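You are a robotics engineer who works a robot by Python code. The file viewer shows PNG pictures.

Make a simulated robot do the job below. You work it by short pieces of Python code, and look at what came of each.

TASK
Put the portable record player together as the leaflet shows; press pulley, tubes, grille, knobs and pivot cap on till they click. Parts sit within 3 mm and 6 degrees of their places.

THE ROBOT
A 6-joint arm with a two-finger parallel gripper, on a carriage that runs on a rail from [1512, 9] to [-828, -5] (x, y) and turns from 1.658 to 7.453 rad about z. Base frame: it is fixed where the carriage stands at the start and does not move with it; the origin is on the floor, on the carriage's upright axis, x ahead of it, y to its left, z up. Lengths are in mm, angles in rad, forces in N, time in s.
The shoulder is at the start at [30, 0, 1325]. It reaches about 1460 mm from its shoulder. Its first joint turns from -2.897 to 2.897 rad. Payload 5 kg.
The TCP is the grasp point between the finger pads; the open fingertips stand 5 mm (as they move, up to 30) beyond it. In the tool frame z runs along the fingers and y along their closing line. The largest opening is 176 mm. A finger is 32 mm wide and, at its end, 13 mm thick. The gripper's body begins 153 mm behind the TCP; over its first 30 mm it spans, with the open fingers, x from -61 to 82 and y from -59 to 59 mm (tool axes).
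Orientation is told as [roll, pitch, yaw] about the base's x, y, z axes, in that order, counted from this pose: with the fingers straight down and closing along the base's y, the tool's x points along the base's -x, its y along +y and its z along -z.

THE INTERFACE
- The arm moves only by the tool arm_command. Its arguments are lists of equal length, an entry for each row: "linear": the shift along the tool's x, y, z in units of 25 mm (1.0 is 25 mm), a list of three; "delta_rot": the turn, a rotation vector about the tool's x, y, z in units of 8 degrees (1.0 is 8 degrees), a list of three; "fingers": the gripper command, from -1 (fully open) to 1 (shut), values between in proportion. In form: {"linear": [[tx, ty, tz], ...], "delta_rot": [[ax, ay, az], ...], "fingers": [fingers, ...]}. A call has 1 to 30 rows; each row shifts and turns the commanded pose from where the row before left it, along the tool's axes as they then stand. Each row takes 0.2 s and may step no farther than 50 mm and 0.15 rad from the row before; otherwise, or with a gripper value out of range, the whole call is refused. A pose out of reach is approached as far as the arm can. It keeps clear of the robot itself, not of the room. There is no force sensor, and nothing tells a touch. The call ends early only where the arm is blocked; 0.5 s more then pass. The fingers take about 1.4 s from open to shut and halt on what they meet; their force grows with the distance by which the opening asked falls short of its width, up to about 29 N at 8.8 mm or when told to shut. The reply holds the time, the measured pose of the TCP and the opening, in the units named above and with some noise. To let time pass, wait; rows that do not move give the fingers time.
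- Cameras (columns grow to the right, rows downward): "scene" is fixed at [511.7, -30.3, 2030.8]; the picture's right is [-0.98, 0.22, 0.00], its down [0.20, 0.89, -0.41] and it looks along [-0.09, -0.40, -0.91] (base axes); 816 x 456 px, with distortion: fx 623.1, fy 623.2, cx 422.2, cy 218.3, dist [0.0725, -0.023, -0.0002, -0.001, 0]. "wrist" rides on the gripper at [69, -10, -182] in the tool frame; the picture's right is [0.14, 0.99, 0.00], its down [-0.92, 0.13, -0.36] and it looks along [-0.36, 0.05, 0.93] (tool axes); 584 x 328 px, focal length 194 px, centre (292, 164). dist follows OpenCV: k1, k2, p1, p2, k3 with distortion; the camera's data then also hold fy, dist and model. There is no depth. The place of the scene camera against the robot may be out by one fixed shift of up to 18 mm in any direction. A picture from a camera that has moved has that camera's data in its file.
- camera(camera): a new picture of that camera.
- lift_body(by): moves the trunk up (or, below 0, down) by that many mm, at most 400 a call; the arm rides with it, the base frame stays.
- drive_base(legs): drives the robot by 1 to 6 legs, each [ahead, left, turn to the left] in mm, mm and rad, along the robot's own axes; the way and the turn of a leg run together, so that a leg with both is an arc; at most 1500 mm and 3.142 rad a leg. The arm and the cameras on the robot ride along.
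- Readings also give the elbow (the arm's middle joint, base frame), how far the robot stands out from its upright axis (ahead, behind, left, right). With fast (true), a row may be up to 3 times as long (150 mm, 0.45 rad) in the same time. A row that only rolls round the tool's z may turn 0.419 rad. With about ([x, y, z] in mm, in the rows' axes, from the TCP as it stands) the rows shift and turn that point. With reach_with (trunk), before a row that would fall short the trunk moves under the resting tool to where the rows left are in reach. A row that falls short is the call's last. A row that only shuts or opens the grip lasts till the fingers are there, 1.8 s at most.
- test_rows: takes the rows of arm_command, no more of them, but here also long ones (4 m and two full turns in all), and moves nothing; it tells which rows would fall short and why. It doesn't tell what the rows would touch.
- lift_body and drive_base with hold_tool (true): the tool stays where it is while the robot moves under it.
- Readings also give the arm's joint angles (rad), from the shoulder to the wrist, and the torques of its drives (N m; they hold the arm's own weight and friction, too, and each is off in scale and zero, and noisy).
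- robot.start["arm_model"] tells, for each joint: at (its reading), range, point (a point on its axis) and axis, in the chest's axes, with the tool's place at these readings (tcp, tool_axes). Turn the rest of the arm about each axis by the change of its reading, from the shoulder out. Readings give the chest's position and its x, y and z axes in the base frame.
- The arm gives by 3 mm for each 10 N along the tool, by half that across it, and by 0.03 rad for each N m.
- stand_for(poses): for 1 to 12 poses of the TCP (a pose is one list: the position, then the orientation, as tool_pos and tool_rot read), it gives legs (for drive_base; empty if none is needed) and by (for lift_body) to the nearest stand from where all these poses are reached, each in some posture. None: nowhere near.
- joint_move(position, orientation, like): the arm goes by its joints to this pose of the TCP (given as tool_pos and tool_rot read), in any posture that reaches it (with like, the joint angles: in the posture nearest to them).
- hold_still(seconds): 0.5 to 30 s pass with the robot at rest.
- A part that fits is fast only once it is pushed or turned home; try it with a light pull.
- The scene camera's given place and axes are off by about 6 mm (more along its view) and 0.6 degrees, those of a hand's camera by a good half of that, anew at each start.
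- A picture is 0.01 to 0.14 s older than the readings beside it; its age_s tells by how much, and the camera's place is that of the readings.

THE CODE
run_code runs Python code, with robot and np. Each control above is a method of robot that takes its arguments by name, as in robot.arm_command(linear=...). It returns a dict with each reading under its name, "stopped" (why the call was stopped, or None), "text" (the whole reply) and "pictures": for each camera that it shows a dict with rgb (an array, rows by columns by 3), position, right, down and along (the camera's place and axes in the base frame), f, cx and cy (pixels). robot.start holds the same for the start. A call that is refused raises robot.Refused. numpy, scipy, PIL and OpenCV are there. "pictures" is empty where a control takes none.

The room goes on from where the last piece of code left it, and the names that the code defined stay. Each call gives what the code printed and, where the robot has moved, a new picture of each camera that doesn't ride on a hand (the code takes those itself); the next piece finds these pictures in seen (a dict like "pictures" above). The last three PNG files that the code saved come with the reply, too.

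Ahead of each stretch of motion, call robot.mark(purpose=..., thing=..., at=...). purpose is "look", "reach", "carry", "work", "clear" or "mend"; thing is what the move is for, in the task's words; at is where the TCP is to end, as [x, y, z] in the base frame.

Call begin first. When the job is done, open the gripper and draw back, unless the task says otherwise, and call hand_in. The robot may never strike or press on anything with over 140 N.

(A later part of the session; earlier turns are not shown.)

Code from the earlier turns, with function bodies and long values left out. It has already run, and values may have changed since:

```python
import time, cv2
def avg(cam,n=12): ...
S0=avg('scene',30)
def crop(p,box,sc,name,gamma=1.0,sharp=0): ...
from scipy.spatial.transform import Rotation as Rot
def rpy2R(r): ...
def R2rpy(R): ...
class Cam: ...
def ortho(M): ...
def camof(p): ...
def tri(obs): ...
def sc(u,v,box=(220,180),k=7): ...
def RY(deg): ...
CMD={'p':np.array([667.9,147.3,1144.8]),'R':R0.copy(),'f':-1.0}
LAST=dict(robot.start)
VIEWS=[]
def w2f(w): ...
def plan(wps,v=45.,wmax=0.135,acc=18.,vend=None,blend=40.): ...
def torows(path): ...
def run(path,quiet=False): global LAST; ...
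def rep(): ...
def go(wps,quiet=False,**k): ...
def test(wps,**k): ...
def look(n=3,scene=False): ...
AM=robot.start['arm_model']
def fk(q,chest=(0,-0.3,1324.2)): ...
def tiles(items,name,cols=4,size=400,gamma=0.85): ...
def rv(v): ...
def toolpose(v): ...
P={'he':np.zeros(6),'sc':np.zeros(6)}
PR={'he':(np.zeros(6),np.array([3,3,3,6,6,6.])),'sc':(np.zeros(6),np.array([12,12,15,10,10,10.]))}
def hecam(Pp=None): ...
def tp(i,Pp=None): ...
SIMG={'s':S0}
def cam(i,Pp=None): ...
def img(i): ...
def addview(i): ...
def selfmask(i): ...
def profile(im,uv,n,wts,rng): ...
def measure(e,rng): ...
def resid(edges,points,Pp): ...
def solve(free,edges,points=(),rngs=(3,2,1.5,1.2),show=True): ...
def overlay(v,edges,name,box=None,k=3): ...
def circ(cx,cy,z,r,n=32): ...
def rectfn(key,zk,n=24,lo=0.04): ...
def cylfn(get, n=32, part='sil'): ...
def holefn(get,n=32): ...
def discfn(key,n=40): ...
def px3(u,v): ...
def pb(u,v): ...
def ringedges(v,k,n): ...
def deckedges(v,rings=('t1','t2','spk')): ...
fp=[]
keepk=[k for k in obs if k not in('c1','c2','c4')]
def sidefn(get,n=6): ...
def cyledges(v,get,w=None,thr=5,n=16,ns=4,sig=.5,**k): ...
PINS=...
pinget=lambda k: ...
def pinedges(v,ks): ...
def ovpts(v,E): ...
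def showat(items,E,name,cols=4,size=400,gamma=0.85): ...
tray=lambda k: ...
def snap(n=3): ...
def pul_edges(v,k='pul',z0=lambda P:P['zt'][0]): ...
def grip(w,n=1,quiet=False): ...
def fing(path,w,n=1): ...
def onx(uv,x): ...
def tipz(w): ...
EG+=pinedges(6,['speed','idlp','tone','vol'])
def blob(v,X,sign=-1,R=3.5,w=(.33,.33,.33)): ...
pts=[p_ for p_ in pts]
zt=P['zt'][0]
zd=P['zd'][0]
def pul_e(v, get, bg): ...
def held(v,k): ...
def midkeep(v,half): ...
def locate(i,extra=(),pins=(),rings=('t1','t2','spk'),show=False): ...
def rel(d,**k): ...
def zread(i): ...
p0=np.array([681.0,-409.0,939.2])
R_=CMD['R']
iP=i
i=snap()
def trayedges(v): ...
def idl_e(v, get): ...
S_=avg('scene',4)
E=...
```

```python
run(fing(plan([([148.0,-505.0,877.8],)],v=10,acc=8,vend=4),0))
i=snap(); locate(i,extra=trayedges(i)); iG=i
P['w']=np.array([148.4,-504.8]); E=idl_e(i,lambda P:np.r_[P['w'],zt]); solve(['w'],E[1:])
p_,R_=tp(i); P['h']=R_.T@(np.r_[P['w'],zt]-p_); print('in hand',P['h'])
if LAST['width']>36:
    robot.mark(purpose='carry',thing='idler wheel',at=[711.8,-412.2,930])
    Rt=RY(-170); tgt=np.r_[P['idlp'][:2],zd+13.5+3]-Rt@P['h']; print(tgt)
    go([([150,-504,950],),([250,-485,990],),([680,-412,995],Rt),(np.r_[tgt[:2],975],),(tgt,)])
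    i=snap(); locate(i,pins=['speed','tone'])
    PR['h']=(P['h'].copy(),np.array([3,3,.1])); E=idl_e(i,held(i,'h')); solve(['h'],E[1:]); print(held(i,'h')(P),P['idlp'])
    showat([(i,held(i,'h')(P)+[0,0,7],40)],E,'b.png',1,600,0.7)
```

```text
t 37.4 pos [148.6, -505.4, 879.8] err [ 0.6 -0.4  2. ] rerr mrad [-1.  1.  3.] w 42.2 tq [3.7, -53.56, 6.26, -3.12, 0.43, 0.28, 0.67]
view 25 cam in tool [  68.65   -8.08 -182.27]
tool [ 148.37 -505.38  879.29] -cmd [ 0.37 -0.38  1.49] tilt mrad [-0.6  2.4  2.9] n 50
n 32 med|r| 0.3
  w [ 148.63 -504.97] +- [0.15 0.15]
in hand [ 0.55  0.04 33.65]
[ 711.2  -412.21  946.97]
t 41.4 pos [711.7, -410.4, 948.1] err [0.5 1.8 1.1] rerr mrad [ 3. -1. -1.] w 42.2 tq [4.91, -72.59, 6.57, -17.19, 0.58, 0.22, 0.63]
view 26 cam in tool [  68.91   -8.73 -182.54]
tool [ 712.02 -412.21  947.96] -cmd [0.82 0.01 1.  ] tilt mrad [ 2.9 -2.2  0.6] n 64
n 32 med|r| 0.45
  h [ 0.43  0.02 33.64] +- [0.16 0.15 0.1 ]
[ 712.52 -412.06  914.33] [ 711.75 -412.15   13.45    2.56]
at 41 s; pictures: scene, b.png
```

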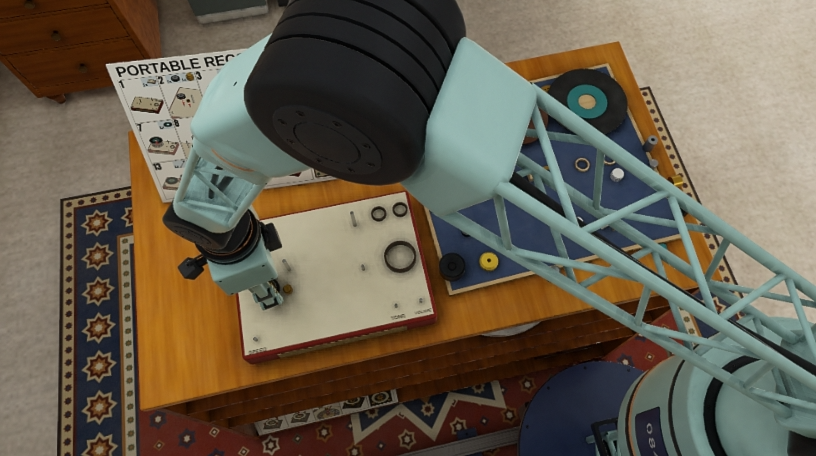

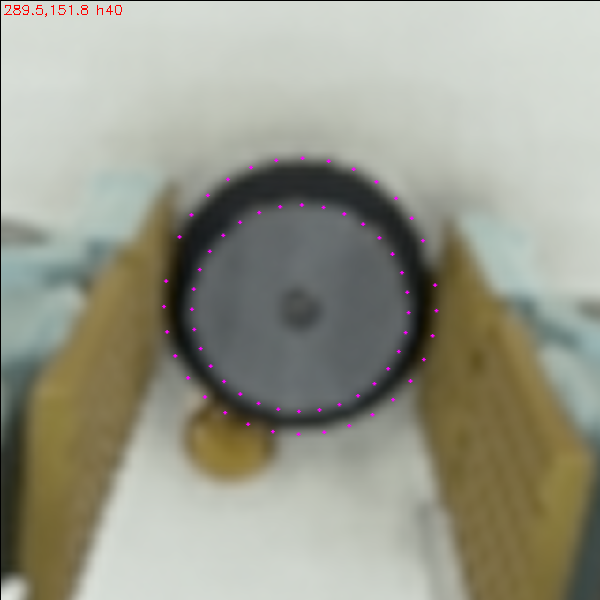

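```python
def lag(): 
    return np.array(LAST['tool_pos'])-CMD['p']
go([(CMD['p']+[-0.75,-0.1,-2],),(CMD['p']+[-0.75,-0.1,-8],)],v=3,acc=3,vend=2.5,blend=1)
i=snap(); p=zread(i); print(p,p-CMD['p'],held(i,'h')(P))
if p[2]-CMD['p'][2]<2.2:
    go([(np.r_[CMD['p'][:2],928.8],)],v=4,acc=4,vend=2)
    i=snap(); p=zread(i); print(p,p-CMD['p'],held(i,'h')(P))
E=idl_e(i,held(i,'h'))
showat([(i,held(i,'h')(P)+[0,0,7],40)],E,'b.png',1,600,0.7)
```

```text
t 42.6 pos [710.9, -411.1, 939.2] err [0.4 1.2 0.2] rerr mrad [5. 1. 1.] w 42.2 tq [3.67, -73.23, 7.37, -16.89, 0.56, -0.32, 0.62]
view 27 cam in tool [  68.18   -9.13 -183.06]
[ 711.13 -412.86  939.31] [ 0.68 -0.55  0.34] [ 711.51 -412.65  905.67]
t 43.5 pos [709.4, -411.9, 931.3] err [-1.1  0.4  2.5] rerr mrad [ 3. -1.  3.] w 42.2 tq [2.54, -66.5, 6.86, -14.22, 0.56, -0.05, 0.48]
view 28 cam in tool [  69.49   -8.67 -183.34]
[ 710.67 -413.19  931.24] [ 0.21 -0.88  2.44] [ 711.15 -413.07  897.6 ]
at 44 s; pictures: scene, b.png
```

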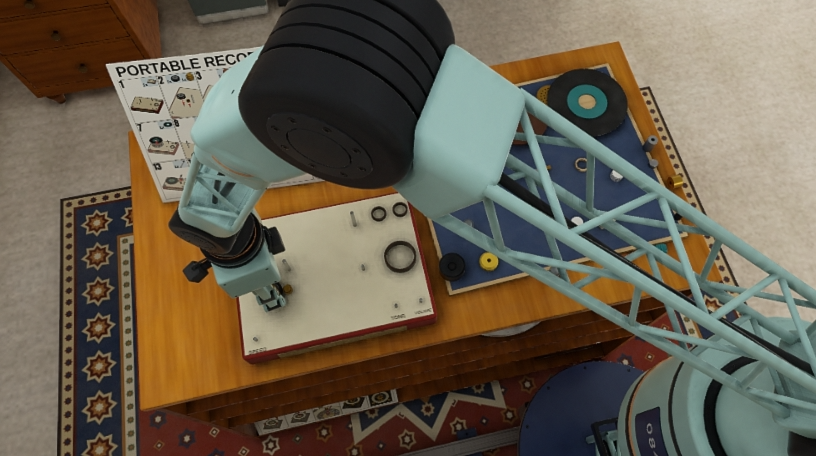

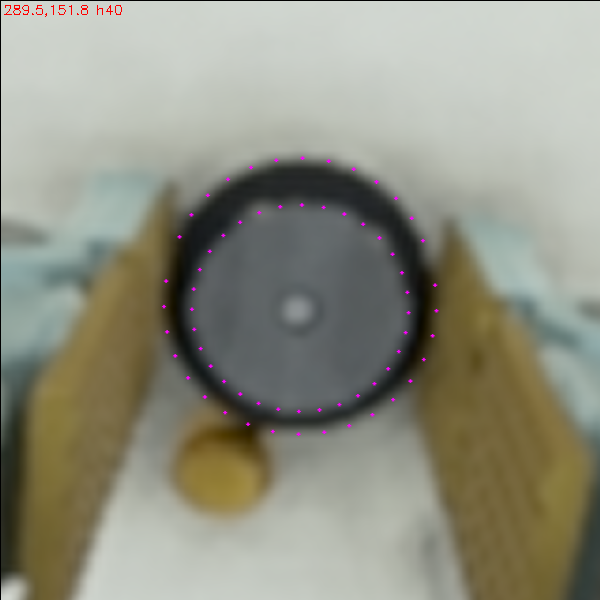

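```python
def gcyl(get,n=24,ns=5):
    # get(P)->(centre, axis, radius, half length): outline of a cylinder with any axis
    def frame(ax):
        e1=np.cross(ax,[0.3,0.2,0.93]); e1/=np.linalg.norm(e1); return e1,np.cross(ax,e1)
    def fn(P,c):
        C,ax,r,hl=get(P); ax=ax/np.linalg.norm(ax); e1,e2=frame(ax); a=(np.arange(n)+.5)*2*np.pi/n; O=np.cos(a)[:,None]*e1+np.sin(a)[:,None]*e2; T=np.cross(ax,O)
        Xs=[];Ts=[];Os=[];vs=[]
        for s in(-1,1):
            X=C+s*hl*ax+r*O; d=c.pos-X; d/=np.linalg.norm(d,axis=1,keepdims=True); sv=(O*d).sum(1); fv=s*(d@ax)
            Xs.append(X);Ts.append(T);vs.append((sv*fv<0)&(np.abs(sv)>0.15))
            Os.append(O+s*ax)
        d=c.pos-C; d=d-(d@ax)*ax; D=np.linalg.norm(d); d/=D; t=np.cross(ax,d); al=np.arccos(min(r/D,.999)); z=np.linspace(-1,1,2*ns+1)[1::2][:,None]*hl
        for s in(-1,1):
            o=np.cos(al)*d+s*np.sin(al)*t; Xs.append(C+r*o+z*ax);Ts.append(np.tile(ax,(ns,1)));Os.append(np.tile(o,(ns,1)));vs.append(np.ones(ns,bool))
        return np.vstack(Xs),np.vstack(Ts),np.vstack(Os),np.concatenate(vs)
    return fn
lying=lambda k:(lambda P:(P[k][:3],np.array([np.cos(P[k][3]/57.3),np.sin(P[k][3]/57.3),0]),P[k][4],P[k][5]))
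c1=tri([(cam('s'),pb(1179,1048)),(cam(3),px3(364,476)),(cam(4),px3(397,639)),(cam(24),px3(377,219))]); print(c1)
c2=tri([(cam('s'),pb(1351,995)),(cam(3),px3(296,574)),(cam(24),px3(241,329))]); print(c2)
P['bush']=np.r_[c1[0],90,10,9]; P['teal']=np.r_[c2[0],90,12.5,7.5]
EB=[dict(v=v,fn=gcyl(lying('bush')),w=(0,-1,0),thr=4,nomask=True) for v in('s',3,4,24)]
ETl=[dict(v=v,fn=gcyl(lying('teal')),w=(-1,0,0),thr=6,nomask=True) for v in('s',3,24)]
solve(['bush','teal'],EB+ETl,rngs=(3,2,1.5,1.2))
showat([(v,P['bush'][:3],18) for v in('s',3,4,24)]+[(v,P['teal'][:3],20) for v in('s',3,24)],EB+ETl,'a.png',4,450,0.7)
tiles([(img(24),cam(24).proj(P['bush'][:3]),20),(img(24),cam(24).proj(P['teal'][:3]),20),(S0,cam('s').proj(P['bush'][:3]),10),(S0,cam('s').proj(P['teal'][:3]),10)],'b.png',4,450,0.6)
```

```text
(array([  23.46, -346.5 ,  846.01]), [array([-0.3 ,  0.43]), array([0.12, 0.11]), array([-0.34,  0.42]), array([0.1 , 0.41])])
(array([ -49.25, -352.98,  850.19]), [array([-0.09,  0.1 ]), array([ 0.13, -0.03]), array([-0.33,  0.17])])
n 187 med|r| 0.3
  bush [  24.25 -347.02  845.25   88.08   10.38    8.83] +- [0.27 0.13 0.33 1.   0.1  0.11]
  teal [ -50.42 -352.42  847.34   82.76   11.95    7.1 ] +- [0.41 0.19 0.43 1.28 0.14 0.18]
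at 44 s; pictures: a.png, b.png
```

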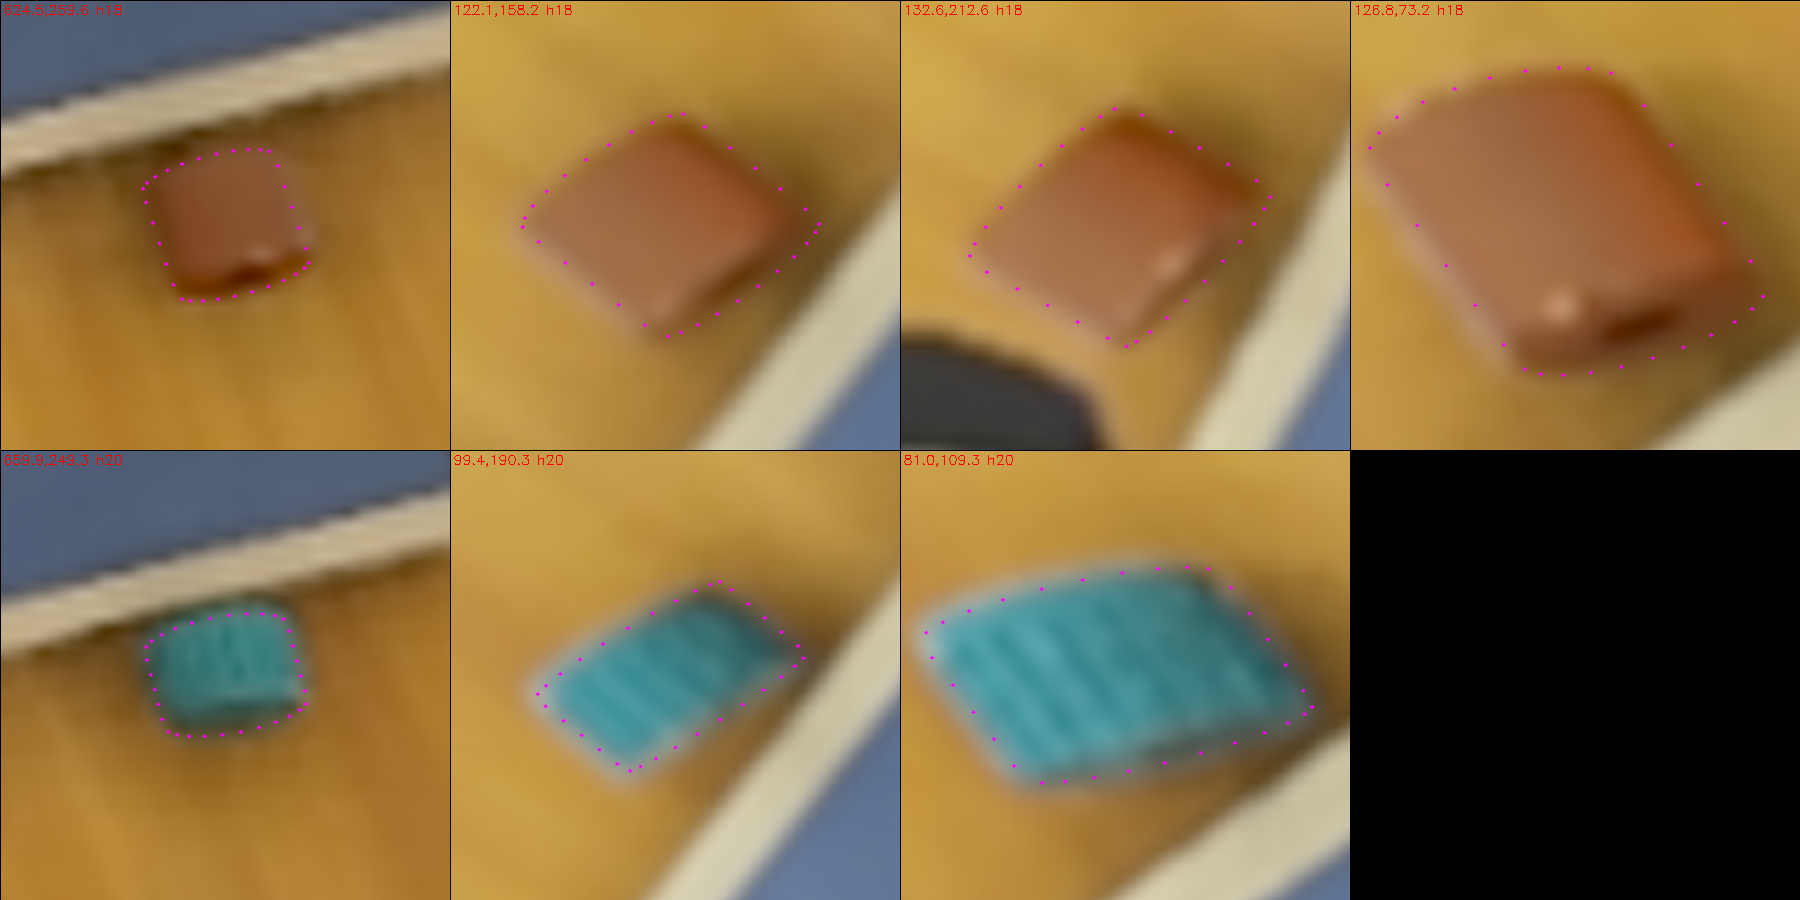

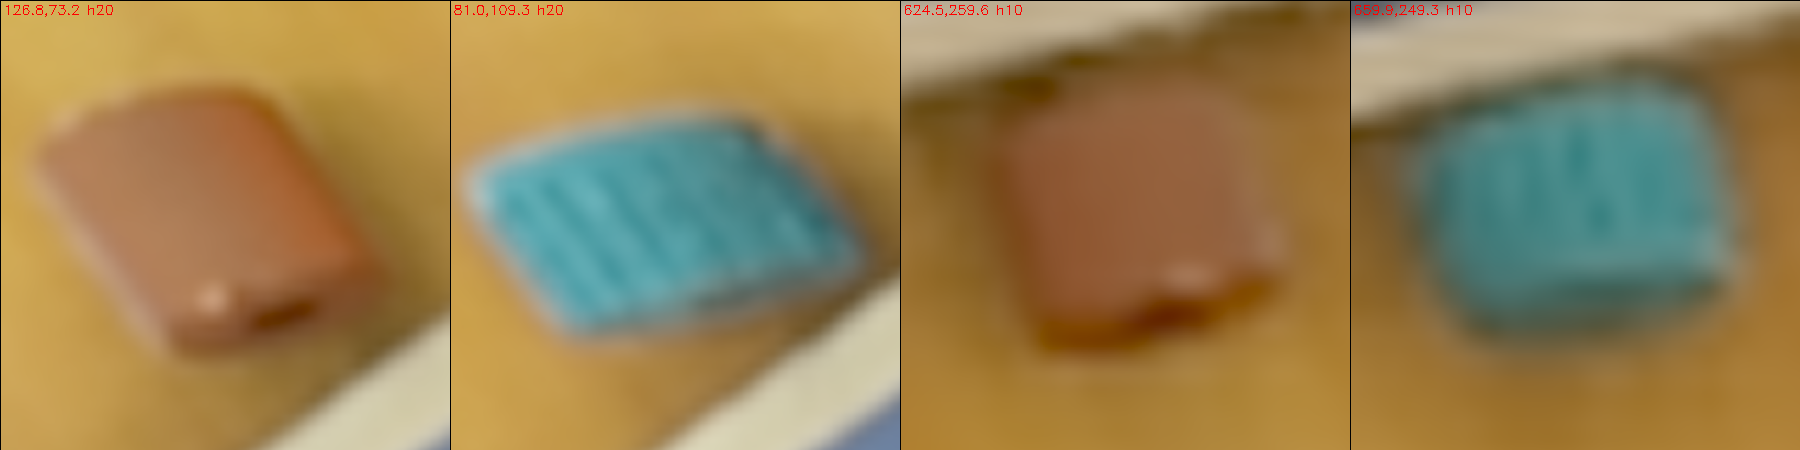

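```python
def RPY(pitch,yaw,roll=0): return rpy2R(np.radians([roll,pitch,yaw]))
QI=[0,1,3,4,5,6]; RNG=np.array(AM['range'])
def ik(p,R,q0,chest=None):
    chest=LAST['chest position'] if chest is None else chest
    q=np.array(q0,float)
    for it in range(30):
        pf,Rf=fk(q,chest); e=np.r_[(p-pf)/500,Rot.from_matrix(R@Rf.T).as_rotvec()]
        if np.abs(e).max()<1e-4: break
        J=np.zeros((6,6))
        for j,k in enumerate(QI):
            d=q.copy(); d[k]+=1e-5; p2,R2=fk(d,chest); J[:,j]=np.r_[(p2-pf)/500,Rot.from_matrix(R2@Rf.T).as_rotvec()]/1e-5
        dq=np.linalg.solve(J.T@J+2e-4*np.eye(6),J.T@e); q[QI]+=dq*min(1,0.3/np.abs(dq).max())
    return q,np.abs(e).max()
def jcheck(path,q=None,every=2):
    q=np.array(LAST['joint angles'] if q is None else q,float); mx=0
    for n,(p,R,f) in enumerate(path):
        q1,e=ik(p,R,q); st=np.abs(q1-q).max(); mx=max(mx,st); q=q1
        bad=any(q[k]<RNG[k,0]+.02 or q[k]>RNG[k,1]-.02 for k in QI)
        if n%every==0 or bad or n==len(path)-1: print(n,np.round(p),q[QI],'step %.2f'%st,'LIMIT' if bad else '','err %.3f'%e if e>2e-3 else '')
    return q
Rb=RPY(40,-92); hb=np.array([-6.5,0,26.1]); pb_=P['bush'][:3]-Rb@hb; print(pb_)
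hov=pb_-Rb[:,2]*22+[0,0,8]
wp=[(np.r_[CMD['p'][:2],975],None,54),([620,-410,1000],RPY(3,-160),50),([330,-400,985],RPY(28,-112),36),(hov-Rb[:,2]*50+[15,0,10],Rb,34),(hov,)]
path=plan(wp); q=jcheck(path); print(robot.test_rows(**torows(path[:30]))['text'])
```

```text
[  23.84 -358.81  869.42]
0 [ 710. -412.  942.] [ 0.55  0.93  1.76 -0.    0.46  2.42] step 0.02  
2 [ 671. -411.  986.] [0.58 0.84 1.86 0.04 0.43 2.27] step 0.15  
4 [ 590. -409.  998.] [0.68 0.77 2.03 0.3  0.32 1.75] step 0.35  
6 [ 511. -406.  994.] [0.82 0.76 2.15 0.71 0.34 0.98] step 0.36  
8 [ 431. -403.  990.] [0.97 0.77 2.21 0.82 0.43 0.49] step 0.21  
10 [ 352. -401.  986.] [1.12 0.8  2.23 0.72 0.54 0.2 ] step 0.13  
12 [ 269. -401.  976.] [1.25 0.83 2.23 0.56 0.6  0.09] step 0.09  
14 [ 185. -403.  964.] [1.37 0.87 2.22 0.37 0.64 0.05] step 0.10  
16 [ 100. -404.  952.] [1.49 0.92 2.18 0.17 0.69 0.02] step 0.10  
18 [  32. -393.  924.] [ 1.58  0.98  2.17  0.03  0.69 -0.  ] step 0.05  
20 [  23. -373.  894.] [ 1.6   1.03  2.19  0.01  0.62 -0.  ] step 0.02  
every row is in reach
at 44 s; pictures: scene
```

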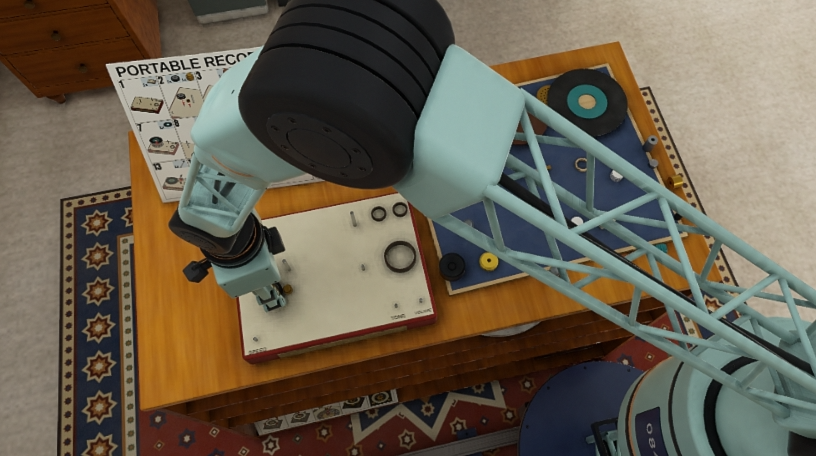

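```python
def release(w,dz=0.,n=1):
    p=CMD['p']+[0,0,dz]; R=CMD['R']; return [(p,R,w2f(w))]*n
robot.mark(purpose='clear',thing='idler wheel',at=[710,-412,1000])
grip(54,quiet=True)
robot.mark(purpose='reach',thing='bearing bush',at=pb_.tolist())
wp=[(np.r_[CMD['p'][:2],1005],None,54),([620,-410,1010],RPY(3,-160),50),([330,-400,985],RPY(28,-112),36),(hov-Rb[:,2]*50+[15,0,10],Rb,34),(hov,)]
go(wp,blend=25)
i=snap(); locate(i,extra=trayedges(i)); iB=i
EB+=[dict(v=i,fn=gcyl(lying('bush')),w=(0,-1,0),thr=4,nomask=True)]; ETl+=[dict(v=i,fn=gcyl(lying('teal')),w=(-1,0,0),thr=6,nomask=True)]
crop(VIEWS[i],(0,0,584,328),3,'a.png',0.9)
showat([(i,P['bush'][:3],22),(i,P['teal'][:3],22)],EB+ETl,'b.png',2,600,0.7)
```

```text
t 49.2 pos [23.9, -372.8, 893.5] err [ 0.6  0.1 -0.8] rerr mrad [-0. -5. -1.] w 34.7 tq [3.64, -61.4, 6.83, -0.39, 0.2, 1.68, 0.47]
view 29 cam in tool [  68.65   -9.35 -180.96]
tool [  24.21 -373.79  893.45] -cmd [ 0.86 -0.84 -0.82] tilt mrad [-0.6 -5.4 -1.8] n 30
at 49 s; pictures: scene, a.png, b.png
```

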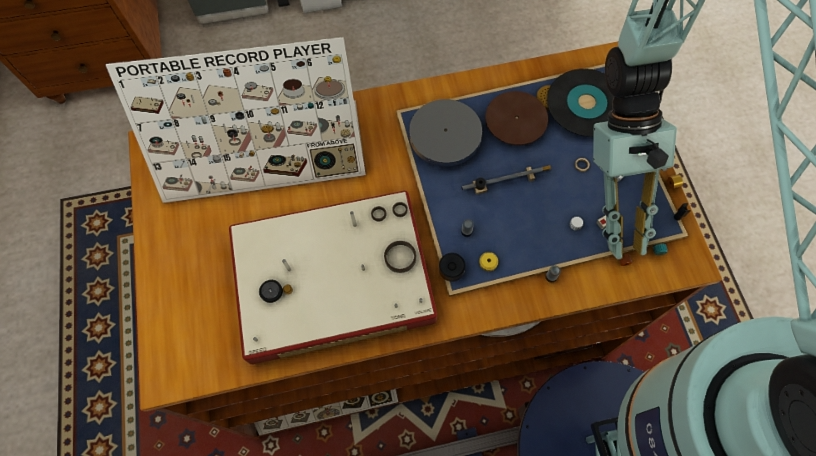

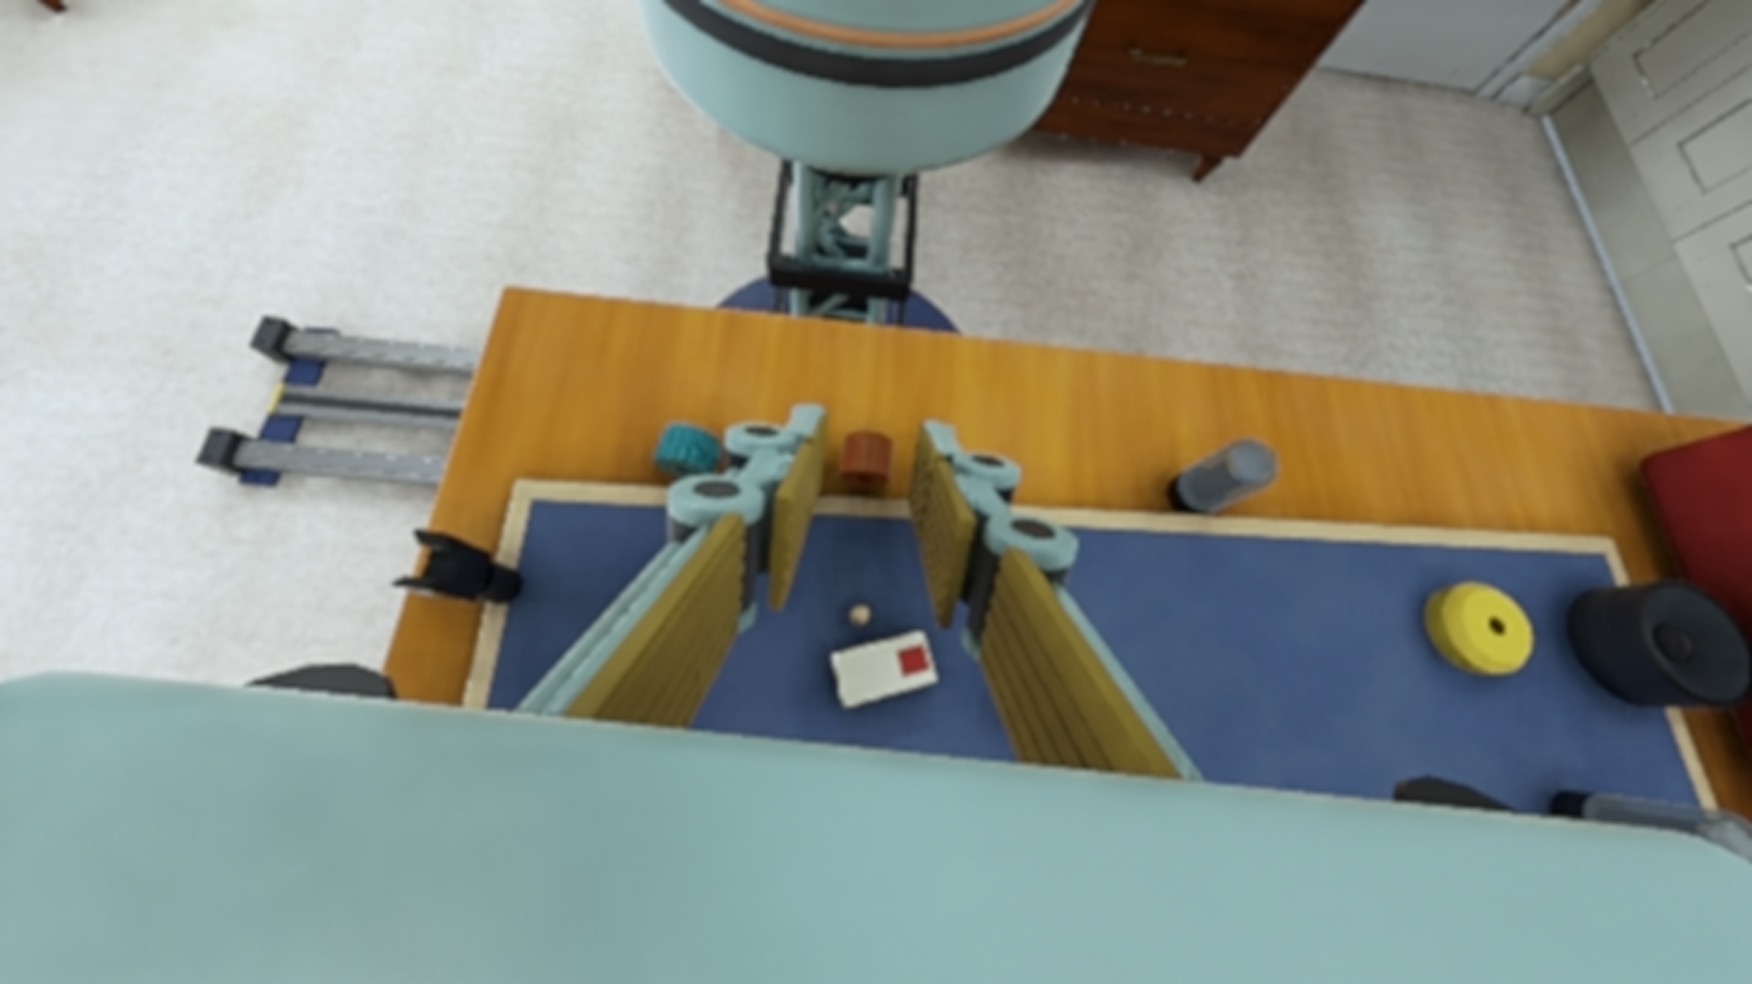

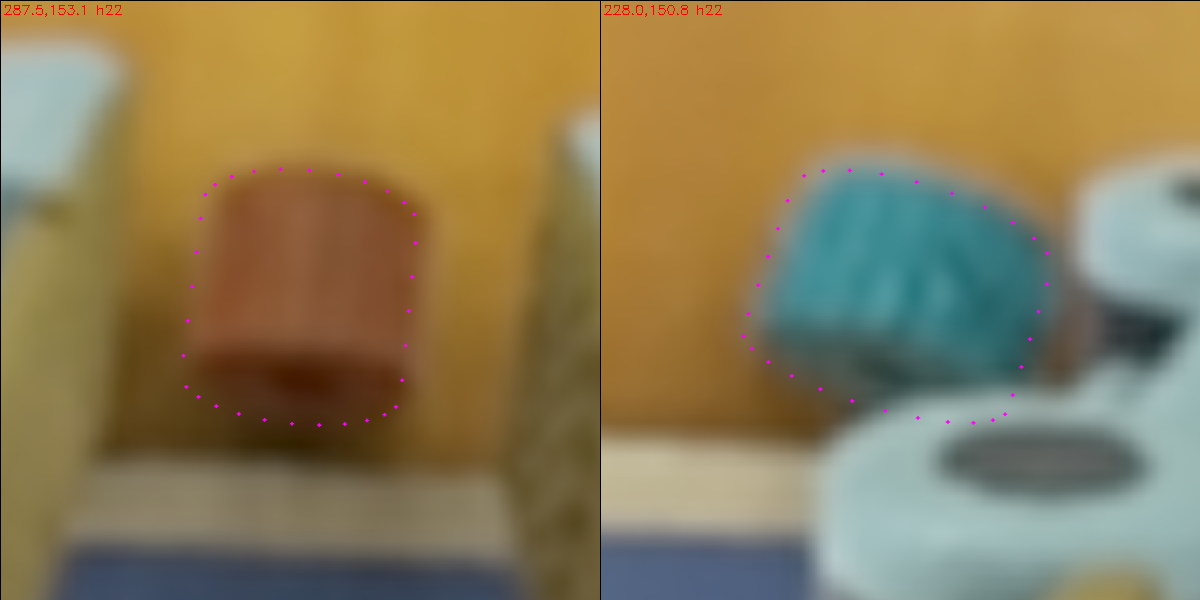

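```python
SIMG['s3']=avg('scene',5)
keep={k:P[k].copy() for k in('deck','t1','t2','spk')}
for s in('s','s1','s2','s3'):
    if s=='s1': continue
    PR['deck']=(keep['deck'],np.array([5,5,20,.01,.01])); solve(['deck'],deckedges(s,()),show=False,rngs=(2,1.2)); print(s,P['deck']-keep['deck']); P.update({k:v.copy() for k,v in keep.items()})
del PR['deck']
P['table']=np.array([410.,-570,0,560,298]); P['ztab']=np.array([835.])
q=cam('s').hit(np.array([(141,410),(722,282),(619,42),(130,132.)]),835); print(q)
P['table']=np.array([q[:,0].mean(),q[:,1].mean(),0,(q[0,0]+q[3,0]-q[1,0]-q[2,0])/4,(q[0,1]+q[1,1]-q[2,1]-q[3,1])/4])
def tabedges(v): return [dict(v=v,fn=rectfn('table','ztab',70,0.01),w=(.6,0,-.8),thr=12,sig=.7,keep=lambda uv,X,v=v:((X-cam(v).pos)[:,:2]*np.where(np.abs(X[:,:2]-P['table'][:2])>P['table'][3:]-3,np.sign(X[:,:2]-P['table'][:2]),0)).sum(1)>20)]
ETB=sum([tabedges(v) for v in('s',1,2,3,4,5,6,24,25,29)],[])
solve(['table','ztab'],ETB,rngs=(4,3,2,1.5))
overlay(29,ETB+trayedges(29),'a.png')
```

```text
s [ 0.12 -0.05  0.86 -0.   -0.  ]
s2 [ 0.12 -0.02  0.91 -0.   -0.  ]
s3 [ 0.13 -0.02  0.89 -0.   -0.  ]
[[ 976.06 -263.94  835.  ]
 [-148.67 -266.03  835.  ]
 [-147.16 -865.74  835.  ]
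 [ 977.67 -860.78  835.  ]]
n 492 med|r| 0.39
  table [ 415.06 -568.51    5.62  565.44  300.11] +- [0.09 0.15 0.29 0.2  0.22]
  ztab [833.] +- [0.21]
at 49 s; pictures: a.png
```

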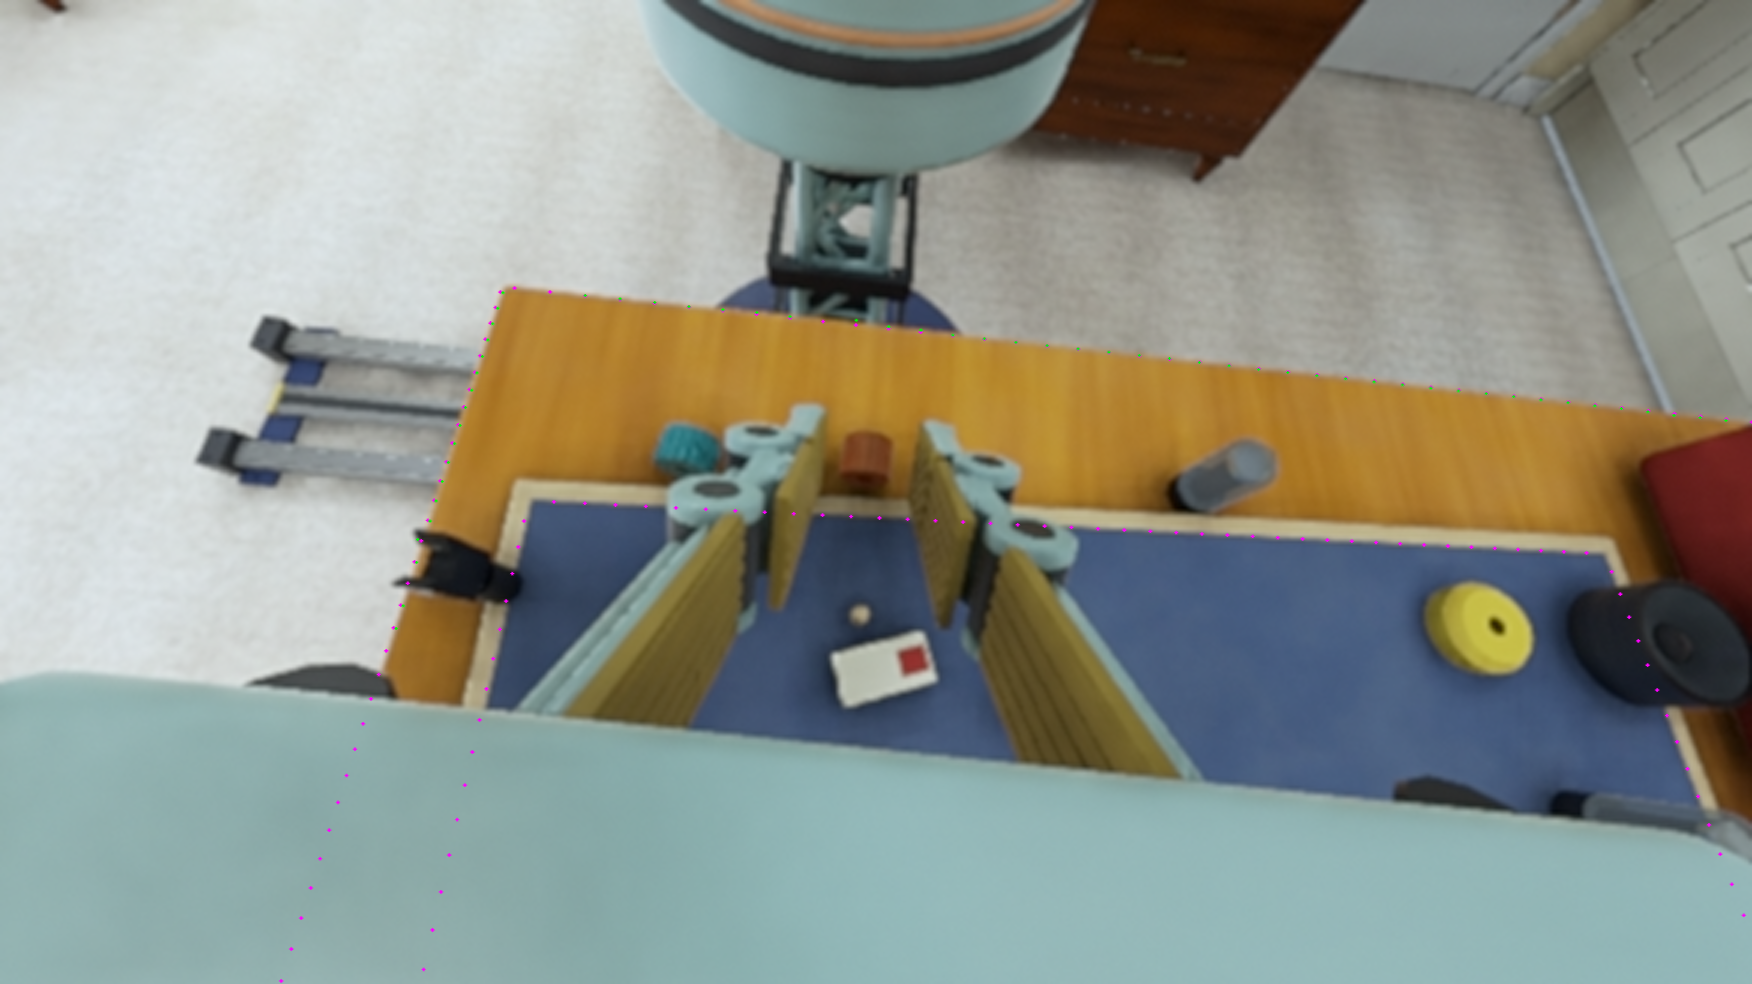

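```python
class Rec(dict):
    def __init__(s,d): super().__init__(d); s.used=set()
    def __getitem__(s,k): s.used.add(k); return dict.__getitem__(s,k)
    def get(s,k,d=None): s.used.add(k); return dict.get(s,k,d)
def solve(free,edges,points=(),rngs=(3,2,1.5,1.2),show=True,only=None):
    sizes=[len(P[k]) for k in free]; cut=np.cumsum([0]+sizes); N=cut[-1]
    for rng in rngs:
        for e in edges: measure(e,rng)
        terms=[([e],[]) for e in edges if e['m'] is not None]+[([],[p]) for p in points]
        deps=[]
        for t in terms: Q=Rec(P); resid(t[0],t[1],Q); deps.append(Q.used)
        x0={k:P[k].astype(float).copy() for k in free}
        for it in range(3):
            rs=[resid(t[0],t[1],P) for t in terms]; off=np.cumsum([0]+[len(r) for r in rs]); r=np.concatenate(rs) if rs else np.zeros(0); J=np.zeros((len(r),N))
            for k,a in zip(free,cut):
                ii=[n for n,d in enumerate(deps) if k in d]
                if not ii: continue
                Es=sum([terms[n][0] for n in ii],[]); Ps=sum([terms[n][1] for n in ii],[]); rows=np.concatenate([np.arange(off[n],off[n+1]) for n in ii])
                for j in range(len(P[k])):
                    Q=dict(P); y=P[k].astype(float).copy(); y[j]+=1e-3; Q[k]=y; J[rows,a+j]=(resid(Es,Ps,Q)-r[rows])/1e-3
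            wt=1/(1+(r/(1.2*max(1,rng/1.5)))**2)
            mu=np.concatenate([PR[k][0] if k in PR else x0[k] for k in free]); sg=np.concatenate([PR[k][1] if k in PR else np.full(len(P[k]),30.) for k in free]); x=np.concatenate([P[k] for k in free]).astype(float)
            H=J.T@(J*wt[:,None])+np.diag(1/sg**2); x=x-np.linalg.solve(H,J.T@(r*wt)+(x-mu)/sg**2)
            for k,a,b in zip(free,cut[:-1],cut[1:]): P[k]=x[a:b].copy()
    sd=np.sqrt(np.diag(np.linalg.inv(H)))
    if show:
        print('n',len(r),'med|r|',round(float(np.median(np.abs(r))),2) if len(r) else None)
        for k,a,b in zip(free,cut[:-1],cut[1:]):
            if only is None or k in only: print(' ',k,P[k],'+-',sd[a:b])
def addview(i):
    P.setdefault('v%d'%i,np.zeros(6)); PR['v%d'%i]=(np.zeros(6),np.array([.8,.8,.7,1.5,1.5,1.5]))
for i in range(len(VIEWS)): addview(i)
GV=[0,1,2,3,4,5,6,23,24,25,26,29]
EG2=list(EG)+ETB
for v in (23,26): EG2+=deckedges(v)+pinedges(v,['speed','tone','vol'])
EG2+=pinedges(23,['idlp'])
for v in (24,25,29): EG2+=trayedges(v)
for v in (24,25): EG2+=[dict(v=v,fn=discfn('plat'),w=None,thr=8,sig=.8)]
pts2=list(pts)+[(29,lambda P:P['x_adp'],blob(29,px3(1496,625),R=2.5),0.4)]+[(v,lambda P:P['x_plt'],blob(v,P['x_plt']),0.4) for v in(24,25)]
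FREE=['he','sc']+['v%d'%i for i in GV]+['deck','zd','t1','t2','spk','mat','lab','plat','trin','ztr','table','ztab','bush','teal']+list(PINS)+['x_'+k for k in keepk]+['padw','tips']
t0=time.time(); solve(FREE,EG2+EB+ETl,pts2+fp,rngs=(2,1.2),only=[k for k in FREE if not k.startswith('x_')]); print(time.time()-t0)
```

```text
n 3152 med|r| 0.21
  he [-0.13  1.2  -4.55 -7.77  1.12  1.98] +- [0.28 0.22 0.67 0.6  0.72 0.91]
  sc [-3.97 10.92 -4.69  9.68 -3.8   4.25] +- [1.28 1.21 1.21 1.02 0.91 0.91]
  v0 [ 0.05 -0.5  -0.14  0.66  0.27  0.53] +- [0.66 0.66 0.62 1.08 1.22 1.05]
  v1 [ 0.23 -0.   -0.04  0.29  0.29  0.43] +- [0.4  0.38 0.29 0.93 0.94 0.65]
  v2 [ 0.04  0.26 -0.31  0.51 -0.12  0.31] +- [0.31 0.3  0.27 1.   0.73 0.59]
  v3 [ 0.5   0.54 -0.14 -0.09  1.   -1.26] +- [0.32 0.3  0.25 0.82 0.85 0.57]
  v4 [ 0.03  0.22 -0.11  0.17  1.18 -0.65] +- [0.31 0.3  0.25 0.78 0.95 0.63]
  v5 [ 0.52 -0.16  0.6  -0.18  0.86 -0.38] +- [0.31 0.3  0.28 0.82 1.07 0.77]
  v6 [ 0.4   0.61  0.41 -0.91 -3.2   1.15] +- [0.38 0.35 0.3  1.13 0.97 0.71]
  v23 [ 0.01  0.27 -0.08  0.4  -0.35  0.34] +- [0.39 0.37 0.37 1.39 1.43 0.8 ]
  v24 [-0.22  0.36 -0.3   0.33  1.27 -0.81] +- [0.37 0.35 0.26 0.93 0.9  0.68]
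  v25 [-0.97  0.88 -0.49  0.15  0.76  0.41] +- [0.4  0.35 0.26 1.   0.99 0.76]
  v26 [-0.28 -0.99  0.06 -0.27 -0.07  0.16] +- [0.43 0.41 0.33 1.44 1.47 0.92]
  v29 [-0.3  -1.54  0.55 -0.16 -0.2  -0.15] +- [0.51 0.51 0.37 1.29 1.04 0.81]
  deck [ 599.02 -434.7     3.97  173.8   128.54] +- [0.32 0.34 0.92 0.16 0.13]
  zd [897.98] +- [0.73]
  t1 [ 487.55 -525.46   14.01   12.      8.55] +- [0.32 0.35 0.11 0.13 0.33]
  t2 [ 444.77 -525.72   13.97   12.05    8.67] +- [0.31 0.33 0.09 0.1  0.21]
  spk [ 463.86 -427.47   29.96   27.02   13.84] +- [0.3  0.31 0.1  0.09 0.41]
  mat [ 149.55 -704.56  863.24   68.59] +- [0.74 0.8  1.22 0.25]
  lab [ -12.66 -711.62  861.85   44.04] +- [0.85 0.74 1.08 0.21]
  plat [ 310.97 -697.69  878.04   78.17] +- [0.44 0.53 0.77 0.19]
  trin [ 142.98 -579.93   40.11  241.76  212.33] +- [0.45 0.42 0.91 0.28 0.26]
  ztr [846.81] +- [0.75]
  table [ 415.59 -568.64    5.09  565.76  300.5 ] +- [0.42 0.42 0.91 0.57 0.42]
  ztab [833.76] +- [0.8]
  bush [  25.42 -346.74  846.65   87.96   10.28    8.84] +- [0.51 0.44 0.79 0.89 0.09 0.1 ]
  teal [ -49.67 -351.65  848.2    86.05   11.8     6.6 ] +- [0.59 0.49 0.8  0.97 0.11 0.12]
  spindle [ 674.45 -449.48   49.08    3.35] +- [0.39 0.4  0.5  0.09]
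  pivot [ 537.48 -513.34   59.77    3.42] +- [0.33 0.39 0.63 0.11]
  restp [ 537.   -420.12   18.51    2.82] +- [0.33 0.35 0.92 0.12]
  tone [ 490.43 -335.09    9.57    2.72] +- [0.41 0.36 0.71 0.17]
  vol [ 443.63 -335.05   13.14    2.62] +- [0.47 0.42 2.64 0.25]
  speed [ 748.83 -329.1    11.8     2.63] +- [0.41 0.43 0.54 0.09]
  idlp [ 711.76 -411.76   13.55    2.5 ] +- [0.39 0.41 0.37 0.09]
  pulp [ 681.29 -409.29    9.41    2.43] +- [0.4  0.41 0.46 0.13]
  padw [15.62] +- [0.2]
  tips [ 4.68 21.91 26.98 30.01] +- [0.46 1.09 1.43 1.07]
12.691808223724365
at 49 s; pictures: none, as the robot has not moved
```

```python
P['zt']=P['ztr'].copy(); zt=P['zt'][0]; zd=P['zd'][0]
def offs(i): return tp(i)[0]-VIEWS[i]['cmd']['p']
print(offs(29))
hb=np.array([-6.7,0,26.4]); pb_=P['bush'][:3]-Rb@hb; tgt=pb_-offs(29)*[1,1,0]; print(pb_,tgt)
go([(tgt,)],v=10,acc=8,vend=3)
i=snap(); E=locate(i,extra=trayedges(i)+tabedges(i)); p_,R_=tp(i); print('bush in tool',R_.T@(P['bush'][:3]-p_))
showat([(i,P['bush'][:3],26)],[dict(v=i,fn=gcyl(lying('bush')))],'b.png',1,600,0.7)
```

```text
[ 0.81 -0.59 -0.24]
[  25.01 -358.57  871.18] [  24.19 -357.98  871.18]
t 50.3 pos [24.5, -357.8, 871.8] err [0.3 0.2 0.6] rerr mrad [-3. -1.  2.] w 34.7 tq [2.47, -59.34, 5.96, 0.24, 0.58, 1.6, 0.54]
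view 30 cam in tool [  69.16  -10.11 -184.4 ]
tool [  24.67 -359.07  872.36] -cmd [ 0.47 -1.09  1.17] tilt mrad [-3.5 -1.1  2.2] n 80
bush in tool [-6.97  0.31 27.65]
at 50 s; pictures: scene, b.png
```

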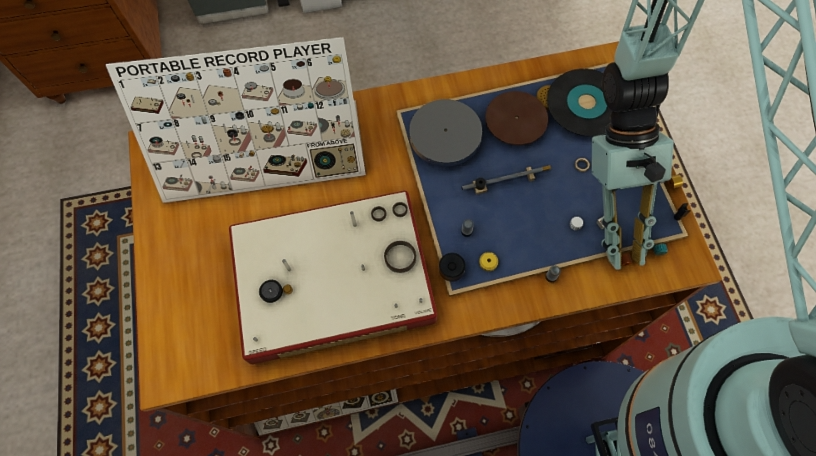

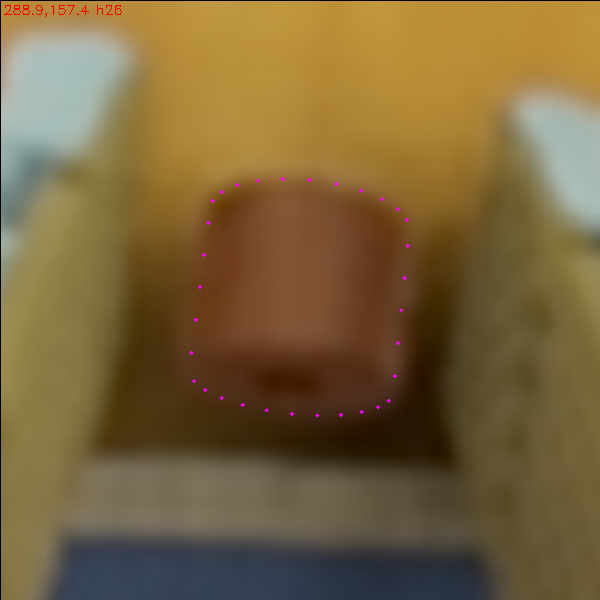

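```python
grip(0)
i=snap(); E=locate(i,extra=trayedges(i)+tabedges(i)); p_,R_=tp(i); print('bush in tool',R_.T@(P['bush'][:3]-p_)); iG=i
P['hb']=np.r_[R_.T@(P['bush'][:3]-p_),40.]; P['hb'][1]=0; print('axis',np.degrees(np.arctan2(*(R_.T@np.array([0,-1,0]))[[2,0]])),np.degrees(np.arctan2(*(R_.T@np.array([0,1,0]))[[2,0]])))
def inhand(k,r,hl): return lambda P:(P[k][:3],np.array([np.cos(P[k][3]/57.3),0,np.sin(P[k][3]/57.3)]),r,hl)
Eh=[dict(v=('t',i),fn=gcyl(inhand('hb',10.28,8.84)),w=None,thr=4)]
showat([(('t',i),P['hb'][:3],22)],Eh,'b.png',1,600,0.6)
def radial(p): return np.degrees(np.arctan2(p[1],p[0]-30))
sp=np.r_[P['spindle'][:2],zd+49.1]
Rp=RPY(-50,radial(sp)); hv=sp+[0,0,8.84+6]-Rp@P['hb'][:3]; print(hv,Rp@np.array([np.cos(.698),0,np.sin(.698)]))
a=CMD['p']; wp=[(a+[0,-25,75],RPY(38,-91.5))]
for s in np.linspace(0.12,1,8):
    p=(a+[0,-50,110])*(1-s)+(hv+[-10,8,35])*s; p[1]-=70*np.sin(np.pi*s); wp.append((p,RPY(36-86*s**1.3,radial(p))))
wp.append((hv,Rp)); path=plan(wp,blend=30); jcheck(path,every=1); print(robot.test_rows(**torows(path[:30]))['text'])
```

```text
t 51.6 pos [24.9, -357.3, 872.6] err [0.7 0.7 1.4] rerr mrad [-3. -1.  1.] w 20.5 tq [3.34, -59.98, 6.44, -1.09, 0.5, 1.71, 0.54]
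view 31 cam in tool [  67.94   -9.58 -182.15]
tool [  24.9  -358.85  871.82] -cmd [ 0.71 -0.87  0.63] tilt mrad [-3.4  0.1  2.3] n 81
bush in tool [-6.8   0.13 27.09]
axis -140.19525705367144 39.80474294632857
[ 653.85 -435.11  974.13] [-0.  0. -1.]
0 [  24. -362.  884.] [ 1.6   1.04  2.21  0.01  0.58 -0.  ] step 0.02  
1 [  24. -372.  914.] [ 1.59  0.99  2.22  0.01  0.61 -0.  ] step 0.06  
2 [  34. -389.  948.] [ 1.57  0.92  2.22  0.01  0.65 -0.  ] step 0.07  
3 [  65. -412.  967.] [ 1.49  0.87  2.21  0.01  0.65 -0.  ] step 0.08  
4 [  99. -434.  982.] [ 1.42  0.83  2.2   0.    0.65 -0.  ] step 0.08  
5 [ 139. -449.  986.] [ 1.34  0.8   2.2   0.    0.6  -0.  ] step 0.08  
6 [ 181. -462.  988.] [ 1.26  0.78  2.2   0.    0.54 -0.  ] step 0.08  
7 [ 223. -472.  990.] [ 1.19  0.76  2.21  0.01  0.45 -0.01] step 0.08  
8 [ 266. -480.  992.] [ 1.12  0.74  2.23  0.    0.36 -0.  ] step 0.09  
9 [ 310. -485.  994.] [ 1.05  0.72  2.25  0.01  0.24 -0.01] step 0.11  
10 [ 353. -487.  996.] [ 0.99  0.71  2.28  0.02  0.12 -0.02] step 0.13  
11 [ 397. -485.  998.] [ 0.93  0.71  2.31 -0.06 -0.03  0.06] step 0.14  
12 [ 439. -480. 1000.] [ 0.87  0.71  2.35 -0.02 -0.18  0.02] step 0.16  
13 [ 481. -473. 1002.] [ 0.81  0.73  2.38 -0.   -0.35  0.  ] step 0.17  
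14 [ 522. -463. 1004.] [ 0.76  0.76  2.4  -0.01 -0.52  0.01] step 0.17  
15 [ 563. -452. 1005.] [ 0.7   0.79  2.42 -0.   -0.7   0.  ] step 0.18  
16 [ 603. -440. 1007.] [ 0.66  0.84  2.44 -0.   -0.88  0.  ] step 0.18  
17 [ 640. -429. 1005.] [ 0.62  0.91  2.43 -0.01 -1.07 -0.  ] step 0.18  
18 [ 651. -433.  984.] [ 0.61  0.95  2.4  -0.   -1.08 -0.  ] step 0.04  
19 [ 654. -435.  974.] [ 0.61  0.97  2.39 -0.   -1.09 -0.  ] step 0.02  
every row is in reach
at 52 s; pictures: scene, b.png
```

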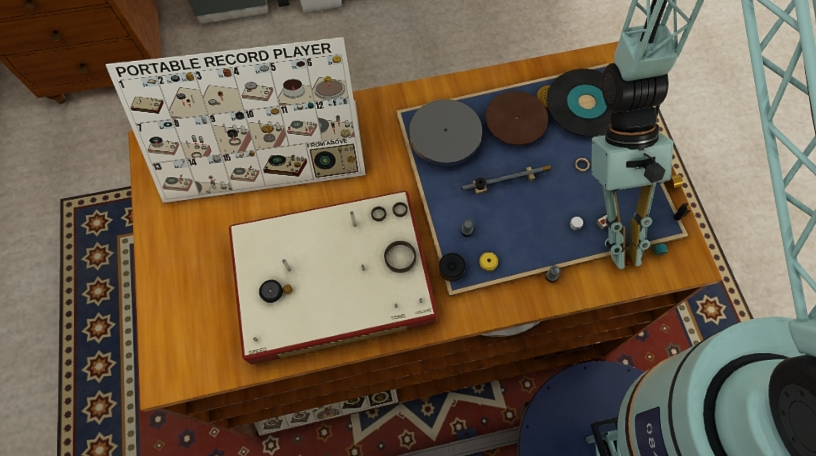

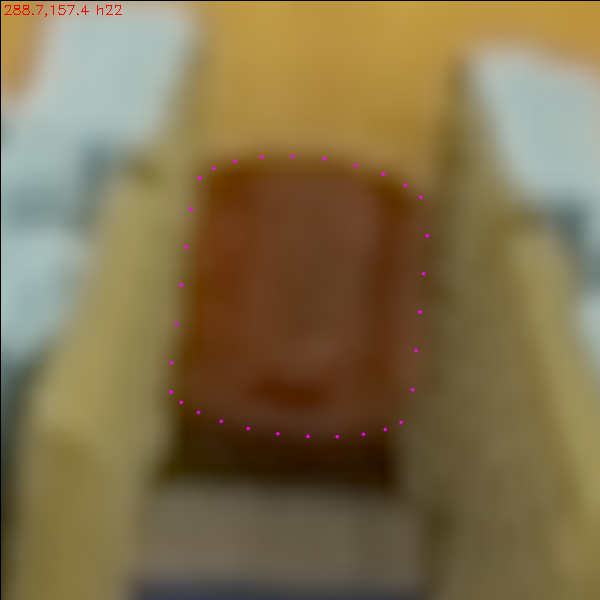

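```python
robot.mark(purpose='carry',thing='bearing bush',at=[653.9,-435.1,932])
r=run(path); print(r['joint angles'])
i=snap(); E=locate(i,pins=['spindle','speed','pivot','restp']); p_,R_=tp(i); iS=i
print('bush',p_+R_@P['hb'][:3],'spindle',P['spindle'])
Eh=[dict(v=('t',i),fn=gcyl(inhand('hb',10.28,8.84)),w=None,thr=4)]
overlay(i,E,'a.png'); tiles([(img(i),(288.7,150),30),(img(i),(288.7,150),30,ovpts(('t',i),Eh),ovpts(i,E))],'b.png',2,700,0.7)
SIMG['s4']=avg('scene',4); tiles([(SIMG['s4'],cam('s').proj(sp),20)],'c.png',1,700,0.7)
```

```text
t 56.0 pos [651.2, -433.4, 976.0] err [-2.6  1.7  1.9] rerr mrad [3. 1. 2.] w 20.5 tq [3.44, -61.86, 6.48, -4.69, 0.28, -1.91, 0.65]
[0.614, 0.963, 0.0, 2.389, -0.01, -1.082, 0.002]
view 32 cam in tool [  68.16  -10.61 -180.38]
tool [ 650.27 -433.36  972.91] -cmd [-3.58  1.75 -1.22] tilt mrad [3. 2. 3.] n 114
bush [ 670.89 -447.63  960.62] spindle [ 674.45 -449.48   49.08    3.35]
at 56 s; pictures: scene, a.png, b.png, c.png
```

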